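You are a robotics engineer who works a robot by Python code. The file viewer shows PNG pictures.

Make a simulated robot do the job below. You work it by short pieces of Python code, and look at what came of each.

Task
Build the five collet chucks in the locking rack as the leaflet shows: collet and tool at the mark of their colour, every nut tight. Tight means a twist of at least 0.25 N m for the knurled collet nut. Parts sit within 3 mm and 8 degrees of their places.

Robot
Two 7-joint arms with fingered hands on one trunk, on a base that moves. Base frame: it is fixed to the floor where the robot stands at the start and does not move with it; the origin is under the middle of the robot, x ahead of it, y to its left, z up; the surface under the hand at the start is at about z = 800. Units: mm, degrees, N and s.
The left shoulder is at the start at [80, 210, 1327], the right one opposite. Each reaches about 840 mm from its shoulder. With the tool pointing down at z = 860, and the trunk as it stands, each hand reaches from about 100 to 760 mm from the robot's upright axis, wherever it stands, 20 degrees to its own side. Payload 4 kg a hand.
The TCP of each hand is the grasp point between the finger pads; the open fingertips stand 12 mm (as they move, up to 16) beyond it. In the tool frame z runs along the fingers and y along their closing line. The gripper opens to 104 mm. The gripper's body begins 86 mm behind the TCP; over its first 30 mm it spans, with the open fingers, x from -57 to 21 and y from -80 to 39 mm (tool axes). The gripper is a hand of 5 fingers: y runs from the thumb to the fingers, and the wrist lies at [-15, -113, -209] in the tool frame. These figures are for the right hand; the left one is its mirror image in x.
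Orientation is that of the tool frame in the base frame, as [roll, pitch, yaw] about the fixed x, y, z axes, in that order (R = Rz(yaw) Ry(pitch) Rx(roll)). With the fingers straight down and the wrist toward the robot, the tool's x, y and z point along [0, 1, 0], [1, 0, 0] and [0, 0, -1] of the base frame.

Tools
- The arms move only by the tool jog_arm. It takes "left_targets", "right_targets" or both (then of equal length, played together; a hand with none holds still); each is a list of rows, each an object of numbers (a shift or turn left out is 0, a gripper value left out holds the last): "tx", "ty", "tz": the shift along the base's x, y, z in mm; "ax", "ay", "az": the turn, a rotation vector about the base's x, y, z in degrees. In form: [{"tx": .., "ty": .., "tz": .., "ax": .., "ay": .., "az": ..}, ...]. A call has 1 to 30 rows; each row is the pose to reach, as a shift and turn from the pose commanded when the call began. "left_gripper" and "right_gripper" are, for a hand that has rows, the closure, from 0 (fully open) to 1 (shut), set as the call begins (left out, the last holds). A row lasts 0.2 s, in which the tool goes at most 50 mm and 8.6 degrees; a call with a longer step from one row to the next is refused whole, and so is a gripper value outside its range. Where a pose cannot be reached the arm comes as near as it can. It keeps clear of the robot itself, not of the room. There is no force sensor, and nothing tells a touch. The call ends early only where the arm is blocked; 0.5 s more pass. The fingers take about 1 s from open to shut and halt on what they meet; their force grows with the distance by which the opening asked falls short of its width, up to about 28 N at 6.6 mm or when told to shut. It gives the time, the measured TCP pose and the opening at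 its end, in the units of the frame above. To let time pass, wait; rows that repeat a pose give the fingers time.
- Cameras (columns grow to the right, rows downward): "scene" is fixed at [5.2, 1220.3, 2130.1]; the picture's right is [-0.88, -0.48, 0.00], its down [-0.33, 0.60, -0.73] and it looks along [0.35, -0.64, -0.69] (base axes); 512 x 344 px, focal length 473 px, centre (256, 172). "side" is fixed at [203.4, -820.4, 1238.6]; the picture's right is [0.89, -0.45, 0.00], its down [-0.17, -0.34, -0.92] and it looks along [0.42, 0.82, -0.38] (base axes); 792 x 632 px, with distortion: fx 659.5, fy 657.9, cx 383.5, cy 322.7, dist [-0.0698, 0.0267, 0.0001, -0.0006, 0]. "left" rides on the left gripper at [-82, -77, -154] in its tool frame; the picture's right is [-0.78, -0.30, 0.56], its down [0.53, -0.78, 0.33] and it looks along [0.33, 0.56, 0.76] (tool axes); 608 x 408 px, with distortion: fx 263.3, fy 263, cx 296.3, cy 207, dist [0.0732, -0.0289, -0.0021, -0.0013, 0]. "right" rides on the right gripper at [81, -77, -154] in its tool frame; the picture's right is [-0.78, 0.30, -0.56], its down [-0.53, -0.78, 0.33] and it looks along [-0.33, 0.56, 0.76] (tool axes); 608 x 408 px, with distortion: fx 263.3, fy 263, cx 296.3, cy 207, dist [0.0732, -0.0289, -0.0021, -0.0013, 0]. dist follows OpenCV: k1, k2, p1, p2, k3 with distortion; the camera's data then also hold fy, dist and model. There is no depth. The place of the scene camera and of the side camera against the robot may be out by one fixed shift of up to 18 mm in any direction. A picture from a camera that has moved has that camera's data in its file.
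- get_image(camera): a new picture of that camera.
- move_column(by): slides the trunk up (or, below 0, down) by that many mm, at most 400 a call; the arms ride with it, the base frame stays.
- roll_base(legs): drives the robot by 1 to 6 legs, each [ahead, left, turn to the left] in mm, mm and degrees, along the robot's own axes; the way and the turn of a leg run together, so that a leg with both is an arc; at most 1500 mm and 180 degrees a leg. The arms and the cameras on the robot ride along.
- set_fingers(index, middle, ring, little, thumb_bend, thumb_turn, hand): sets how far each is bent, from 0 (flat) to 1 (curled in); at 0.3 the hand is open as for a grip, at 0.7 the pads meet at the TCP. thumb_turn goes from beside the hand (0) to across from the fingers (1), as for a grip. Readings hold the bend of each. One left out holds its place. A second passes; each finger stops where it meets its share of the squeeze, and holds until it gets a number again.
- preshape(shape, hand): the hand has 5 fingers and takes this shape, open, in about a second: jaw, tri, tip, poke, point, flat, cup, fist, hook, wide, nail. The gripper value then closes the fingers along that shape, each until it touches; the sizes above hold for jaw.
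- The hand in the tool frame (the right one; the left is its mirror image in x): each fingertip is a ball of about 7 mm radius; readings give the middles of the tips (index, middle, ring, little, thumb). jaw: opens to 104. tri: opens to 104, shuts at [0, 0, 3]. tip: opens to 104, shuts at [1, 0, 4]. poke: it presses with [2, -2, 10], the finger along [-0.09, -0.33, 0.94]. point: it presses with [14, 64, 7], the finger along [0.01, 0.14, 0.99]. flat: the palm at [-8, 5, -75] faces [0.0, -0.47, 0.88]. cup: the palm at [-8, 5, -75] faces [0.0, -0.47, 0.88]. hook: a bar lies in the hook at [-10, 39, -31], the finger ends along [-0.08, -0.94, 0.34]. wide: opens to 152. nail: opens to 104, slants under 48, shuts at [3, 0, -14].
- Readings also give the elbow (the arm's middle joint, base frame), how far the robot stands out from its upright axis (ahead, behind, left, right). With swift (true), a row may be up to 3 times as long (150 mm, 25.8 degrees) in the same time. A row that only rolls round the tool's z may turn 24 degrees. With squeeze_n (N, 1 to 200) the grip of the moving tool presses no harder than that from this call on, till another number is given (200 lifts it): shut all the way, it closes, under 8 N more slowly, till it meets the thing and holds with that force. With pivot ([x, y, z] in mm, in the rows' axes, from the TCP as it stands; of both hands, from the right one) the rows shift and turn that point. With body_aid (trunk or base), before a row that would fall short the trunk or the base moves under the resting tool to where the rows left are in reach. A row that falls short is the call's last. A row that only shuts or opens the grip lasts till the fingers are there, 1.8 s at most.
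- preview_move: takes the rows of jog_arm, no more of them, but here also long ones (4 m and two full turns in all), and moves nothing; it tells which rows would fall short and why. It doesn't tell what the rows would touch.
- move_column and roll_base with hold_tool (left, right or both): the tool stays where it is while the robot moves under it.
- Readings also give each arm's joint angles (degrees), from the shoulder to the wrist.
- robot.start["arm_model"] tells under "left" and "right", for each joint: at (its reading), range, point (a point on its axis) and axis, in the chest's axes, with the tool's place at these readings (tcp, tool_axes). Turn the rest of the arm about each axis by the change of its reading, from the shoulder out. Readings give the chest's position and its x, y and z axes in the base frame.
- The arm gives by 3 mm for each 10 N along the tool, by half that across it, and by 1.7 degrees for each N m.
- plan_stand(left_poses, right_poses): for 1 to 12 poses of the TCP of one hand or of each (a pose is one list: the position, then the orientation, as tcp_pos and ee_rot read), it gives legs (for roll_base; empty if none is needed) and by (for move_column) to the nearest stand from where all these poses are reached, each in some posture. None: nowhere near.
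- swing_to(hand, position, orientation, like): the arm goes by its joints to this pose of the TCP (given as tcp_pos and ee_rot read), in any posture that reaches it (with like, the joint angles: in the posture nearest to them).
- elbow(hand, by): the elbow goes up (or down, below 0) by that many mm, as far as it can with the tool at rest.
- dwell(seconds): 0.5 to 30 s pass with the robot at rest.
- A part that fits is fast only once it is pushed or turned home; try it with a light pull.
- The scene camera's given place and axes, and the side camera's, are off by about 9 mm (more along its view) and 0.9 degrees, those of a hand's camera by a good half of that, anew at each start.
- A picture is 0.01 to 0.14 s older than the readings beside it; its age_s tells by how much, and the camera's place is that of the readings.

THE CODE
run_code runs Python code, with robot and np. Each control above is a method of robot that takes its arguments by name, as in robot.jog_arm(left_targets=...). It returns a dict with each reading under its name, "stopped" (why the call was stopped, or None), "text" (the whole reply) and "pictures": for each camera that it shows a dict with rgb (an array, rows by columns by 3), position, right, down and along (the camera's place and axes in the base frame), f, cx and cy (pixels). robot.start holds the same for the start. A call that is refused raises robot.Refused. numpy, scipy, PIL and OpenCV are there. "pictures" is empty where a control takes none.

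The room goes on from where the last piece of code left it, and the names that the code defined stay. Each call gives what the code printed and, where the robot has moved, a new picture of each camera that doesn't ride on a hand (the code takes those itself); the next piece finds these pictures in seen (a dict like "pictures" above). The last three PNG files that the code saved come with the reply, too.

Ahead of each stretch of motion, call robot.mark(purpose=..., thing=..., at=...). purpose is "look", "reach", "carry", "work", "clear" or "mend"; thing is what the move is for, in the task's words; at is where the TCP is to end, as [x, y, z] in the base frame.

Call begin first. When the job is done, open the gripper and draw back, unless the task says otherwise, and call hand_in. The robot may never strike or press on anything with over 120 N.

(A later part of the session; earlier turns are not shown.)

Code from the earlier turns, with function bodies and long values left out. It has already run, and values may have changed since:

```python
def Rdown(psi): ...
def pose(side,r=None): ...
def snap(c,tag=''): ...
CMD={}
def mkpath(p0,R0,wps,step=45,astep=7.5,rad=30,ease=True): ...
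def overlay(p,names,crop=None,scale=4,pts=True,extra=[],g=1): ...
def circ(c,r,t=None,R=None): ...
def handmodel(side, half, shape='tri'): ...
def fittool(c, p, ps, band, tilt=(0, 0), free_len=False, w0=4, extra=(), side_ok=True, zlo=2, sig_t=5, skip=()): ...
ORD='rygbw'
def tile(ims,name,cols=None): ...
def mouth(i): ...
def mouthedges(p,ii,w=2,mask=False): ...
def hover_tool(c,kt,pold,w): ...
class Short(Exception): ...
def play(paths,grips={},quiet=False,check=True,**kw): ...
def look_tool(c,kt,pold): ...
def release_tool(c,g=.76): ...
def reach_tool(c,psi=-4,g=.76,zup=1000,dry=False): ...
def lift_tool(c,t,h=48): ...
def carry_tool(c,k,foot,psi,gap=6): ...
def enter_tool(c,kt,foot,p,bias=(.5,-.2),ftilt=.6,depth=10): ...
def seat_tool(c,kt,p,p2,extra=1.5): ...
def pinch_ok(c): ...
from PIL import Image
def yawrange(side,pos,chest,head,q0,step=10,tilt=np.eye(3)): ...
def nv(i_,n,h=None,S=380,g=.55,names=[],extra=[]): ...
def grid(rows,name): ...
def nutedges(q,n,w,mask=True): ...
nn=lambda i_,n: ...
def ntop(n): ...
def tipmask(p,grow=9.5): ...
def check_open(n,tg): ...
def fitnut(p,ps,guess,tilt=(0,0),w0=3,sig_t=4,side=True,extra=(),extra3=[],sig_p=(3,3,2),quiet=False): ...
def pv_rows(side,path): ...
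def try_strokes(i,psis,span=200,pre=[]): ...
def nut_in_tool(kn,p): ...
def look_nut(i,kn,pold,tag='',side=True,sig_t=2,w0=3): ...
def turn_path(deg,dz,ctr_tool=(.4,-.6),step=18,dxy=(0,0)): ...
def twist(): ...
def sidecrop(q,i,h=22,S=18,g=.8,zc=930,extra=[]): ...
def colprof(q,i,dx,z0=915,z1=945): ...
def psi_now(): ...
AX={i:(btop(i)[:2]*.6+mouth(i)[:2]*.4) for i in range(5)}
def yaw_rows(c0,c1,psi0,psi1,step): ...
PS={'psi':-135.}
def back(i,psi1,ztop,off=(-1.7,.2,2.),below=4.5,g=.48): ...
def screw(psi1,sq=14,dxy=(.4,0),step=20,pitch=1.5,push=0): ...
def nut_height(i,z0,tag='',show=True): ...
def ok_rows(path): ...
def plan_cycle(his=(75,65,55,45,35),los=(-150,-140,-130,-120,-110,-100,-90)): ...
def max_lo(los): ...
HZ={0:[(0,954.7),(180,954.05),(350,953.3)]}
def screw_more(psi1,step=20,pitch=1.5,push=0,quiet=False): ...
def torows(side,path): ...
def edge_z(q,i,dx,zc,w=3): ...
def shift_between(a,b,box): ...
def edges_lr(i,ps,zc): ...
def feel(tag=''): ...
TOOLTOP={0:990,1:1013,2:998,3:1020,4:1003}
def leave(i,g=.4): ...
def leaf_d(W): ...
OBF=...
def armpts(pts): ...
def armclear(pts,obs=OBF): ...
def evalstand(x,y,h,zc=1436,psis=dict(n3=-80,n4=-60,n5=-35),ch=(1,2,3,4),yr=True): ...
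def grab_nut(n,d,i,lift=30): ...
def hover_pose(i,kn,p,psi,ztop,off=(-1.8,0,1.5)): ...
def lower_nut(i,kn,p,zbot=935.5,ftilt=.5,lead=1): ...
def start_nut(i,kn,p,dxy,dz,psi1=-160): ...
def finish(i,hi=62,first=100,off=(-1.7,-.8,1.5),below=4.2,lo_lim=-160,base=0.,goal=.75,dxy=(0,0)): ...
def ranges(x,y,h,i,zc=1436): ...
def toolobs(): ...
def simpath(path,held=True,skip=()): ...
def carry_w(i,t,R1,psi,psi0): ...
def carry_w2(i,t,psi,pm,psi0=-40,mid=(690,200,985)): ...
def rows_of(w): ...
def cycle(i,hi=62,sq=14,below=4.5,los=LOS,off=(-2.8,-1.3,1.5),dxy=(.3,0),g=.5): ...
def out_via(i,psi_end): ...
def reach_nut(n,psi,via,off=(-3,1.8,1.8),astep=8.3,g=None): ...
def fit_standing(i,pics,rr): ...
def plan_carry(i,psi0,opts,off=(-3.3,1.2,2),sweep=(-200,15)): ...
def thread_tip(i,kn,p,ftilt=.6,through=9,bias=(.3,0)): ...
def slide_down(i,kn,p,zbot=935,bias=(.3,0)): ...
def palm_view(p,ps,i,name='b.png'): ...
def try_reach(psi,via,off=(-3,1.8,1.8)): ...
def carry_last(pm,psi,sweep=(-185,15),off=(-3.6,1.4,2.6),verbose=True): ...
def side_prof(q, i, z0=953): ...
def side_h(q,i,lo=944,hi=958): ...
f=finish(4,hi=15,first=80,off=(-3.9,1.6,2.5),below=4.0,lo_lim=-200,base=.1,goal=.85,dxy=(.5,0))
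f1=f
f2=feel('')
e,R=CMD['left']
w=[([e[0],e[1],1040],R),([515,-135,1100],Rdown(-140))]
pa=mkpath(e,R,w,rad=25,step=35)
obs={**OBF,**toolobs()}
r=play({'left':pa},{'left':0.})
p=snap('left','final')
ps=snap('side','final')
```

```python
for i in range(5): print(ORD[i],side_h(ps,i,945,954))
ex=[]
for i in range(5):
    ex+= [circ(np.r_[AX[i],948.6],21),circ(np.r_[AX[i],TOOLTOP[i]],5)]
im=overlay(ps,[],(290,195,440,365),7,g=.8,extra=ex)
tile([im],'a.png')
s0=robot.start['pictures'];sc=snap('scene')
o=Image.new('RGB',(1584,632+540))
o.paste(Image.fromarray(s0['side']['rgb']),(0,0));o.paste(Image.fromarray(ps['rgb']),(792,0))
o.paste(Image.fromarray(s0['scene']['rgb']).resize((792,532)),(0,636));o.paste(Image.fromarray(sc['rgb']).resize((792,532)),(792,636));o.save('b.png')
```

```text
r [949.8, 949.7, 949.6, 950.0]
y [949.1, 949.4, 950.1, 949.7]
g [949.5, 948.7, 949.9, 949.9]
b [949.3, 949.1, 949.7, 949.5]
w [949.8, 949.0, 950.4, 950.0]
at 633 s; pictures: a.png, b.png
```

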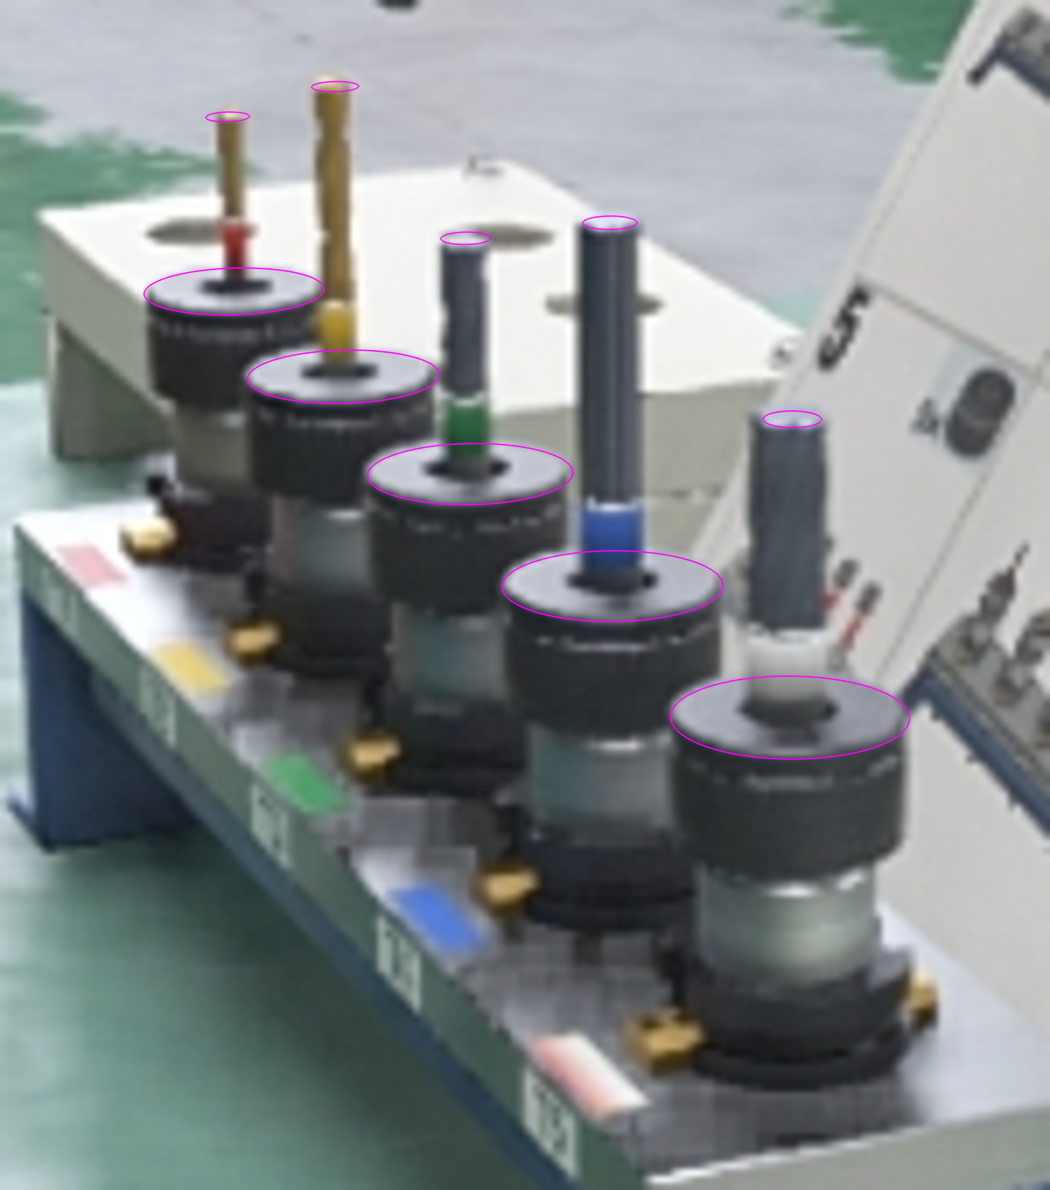

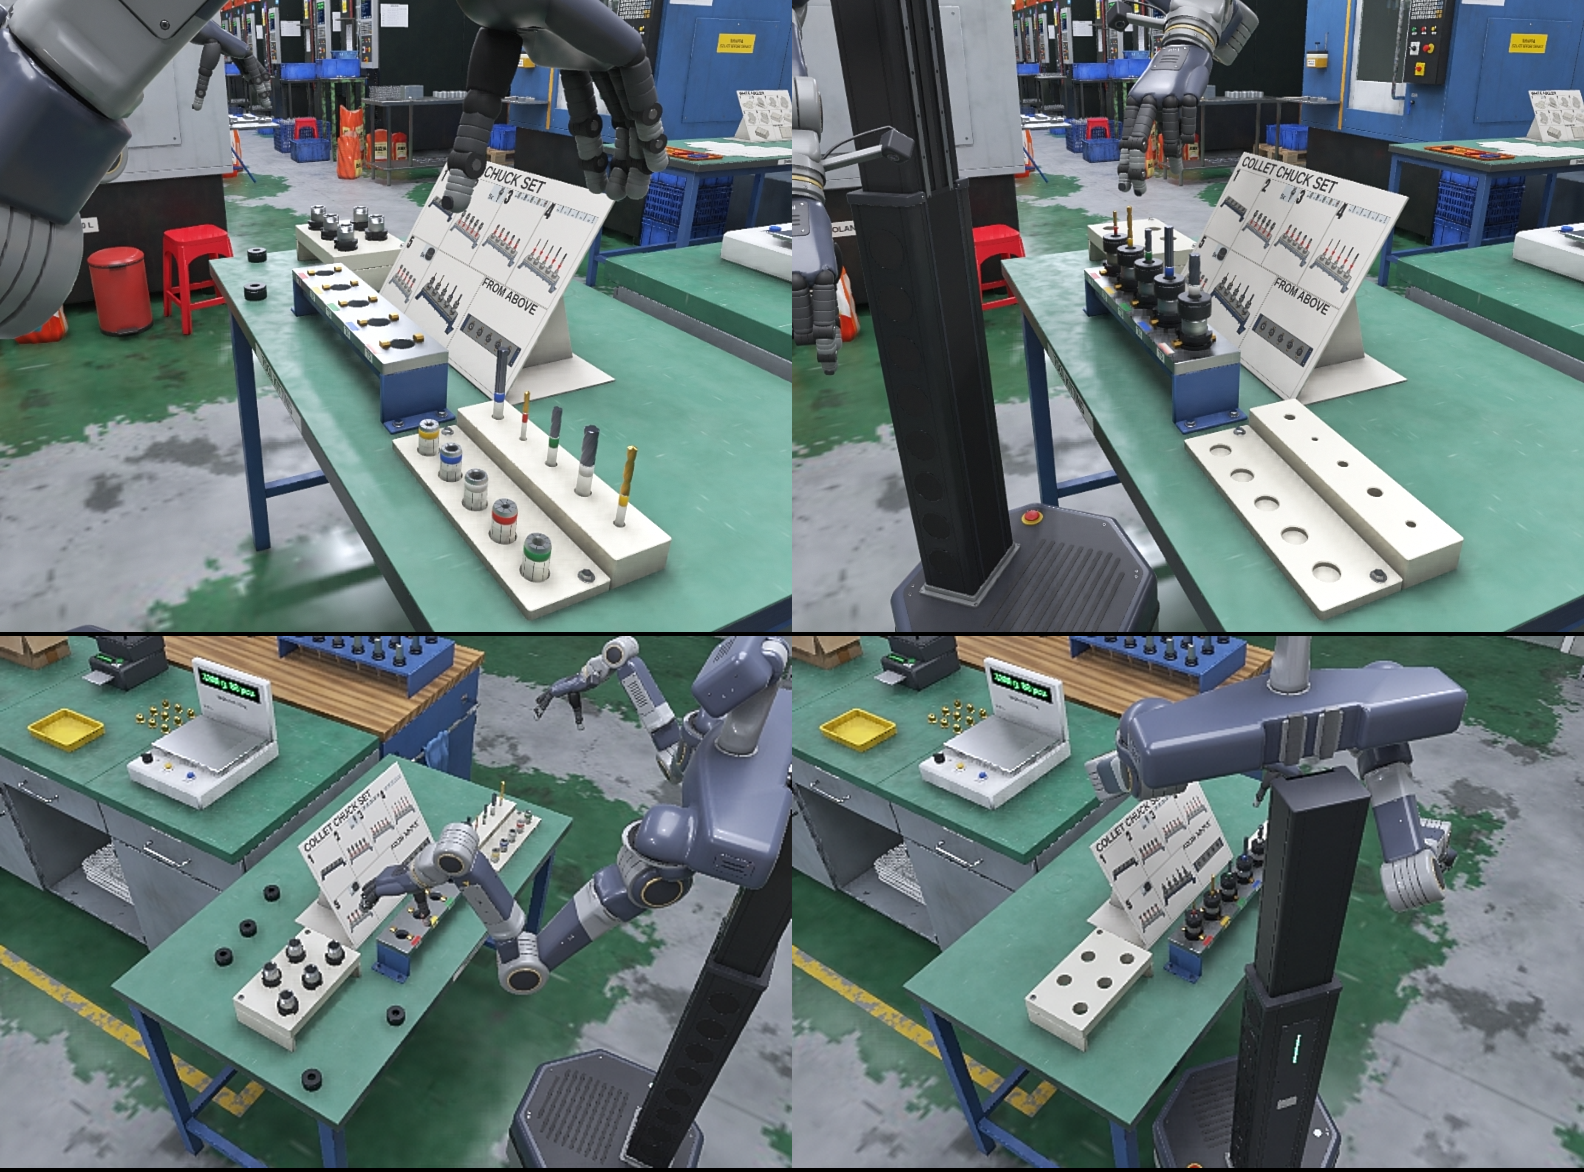

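Request:
hand_in()

```text
Handed in.
```

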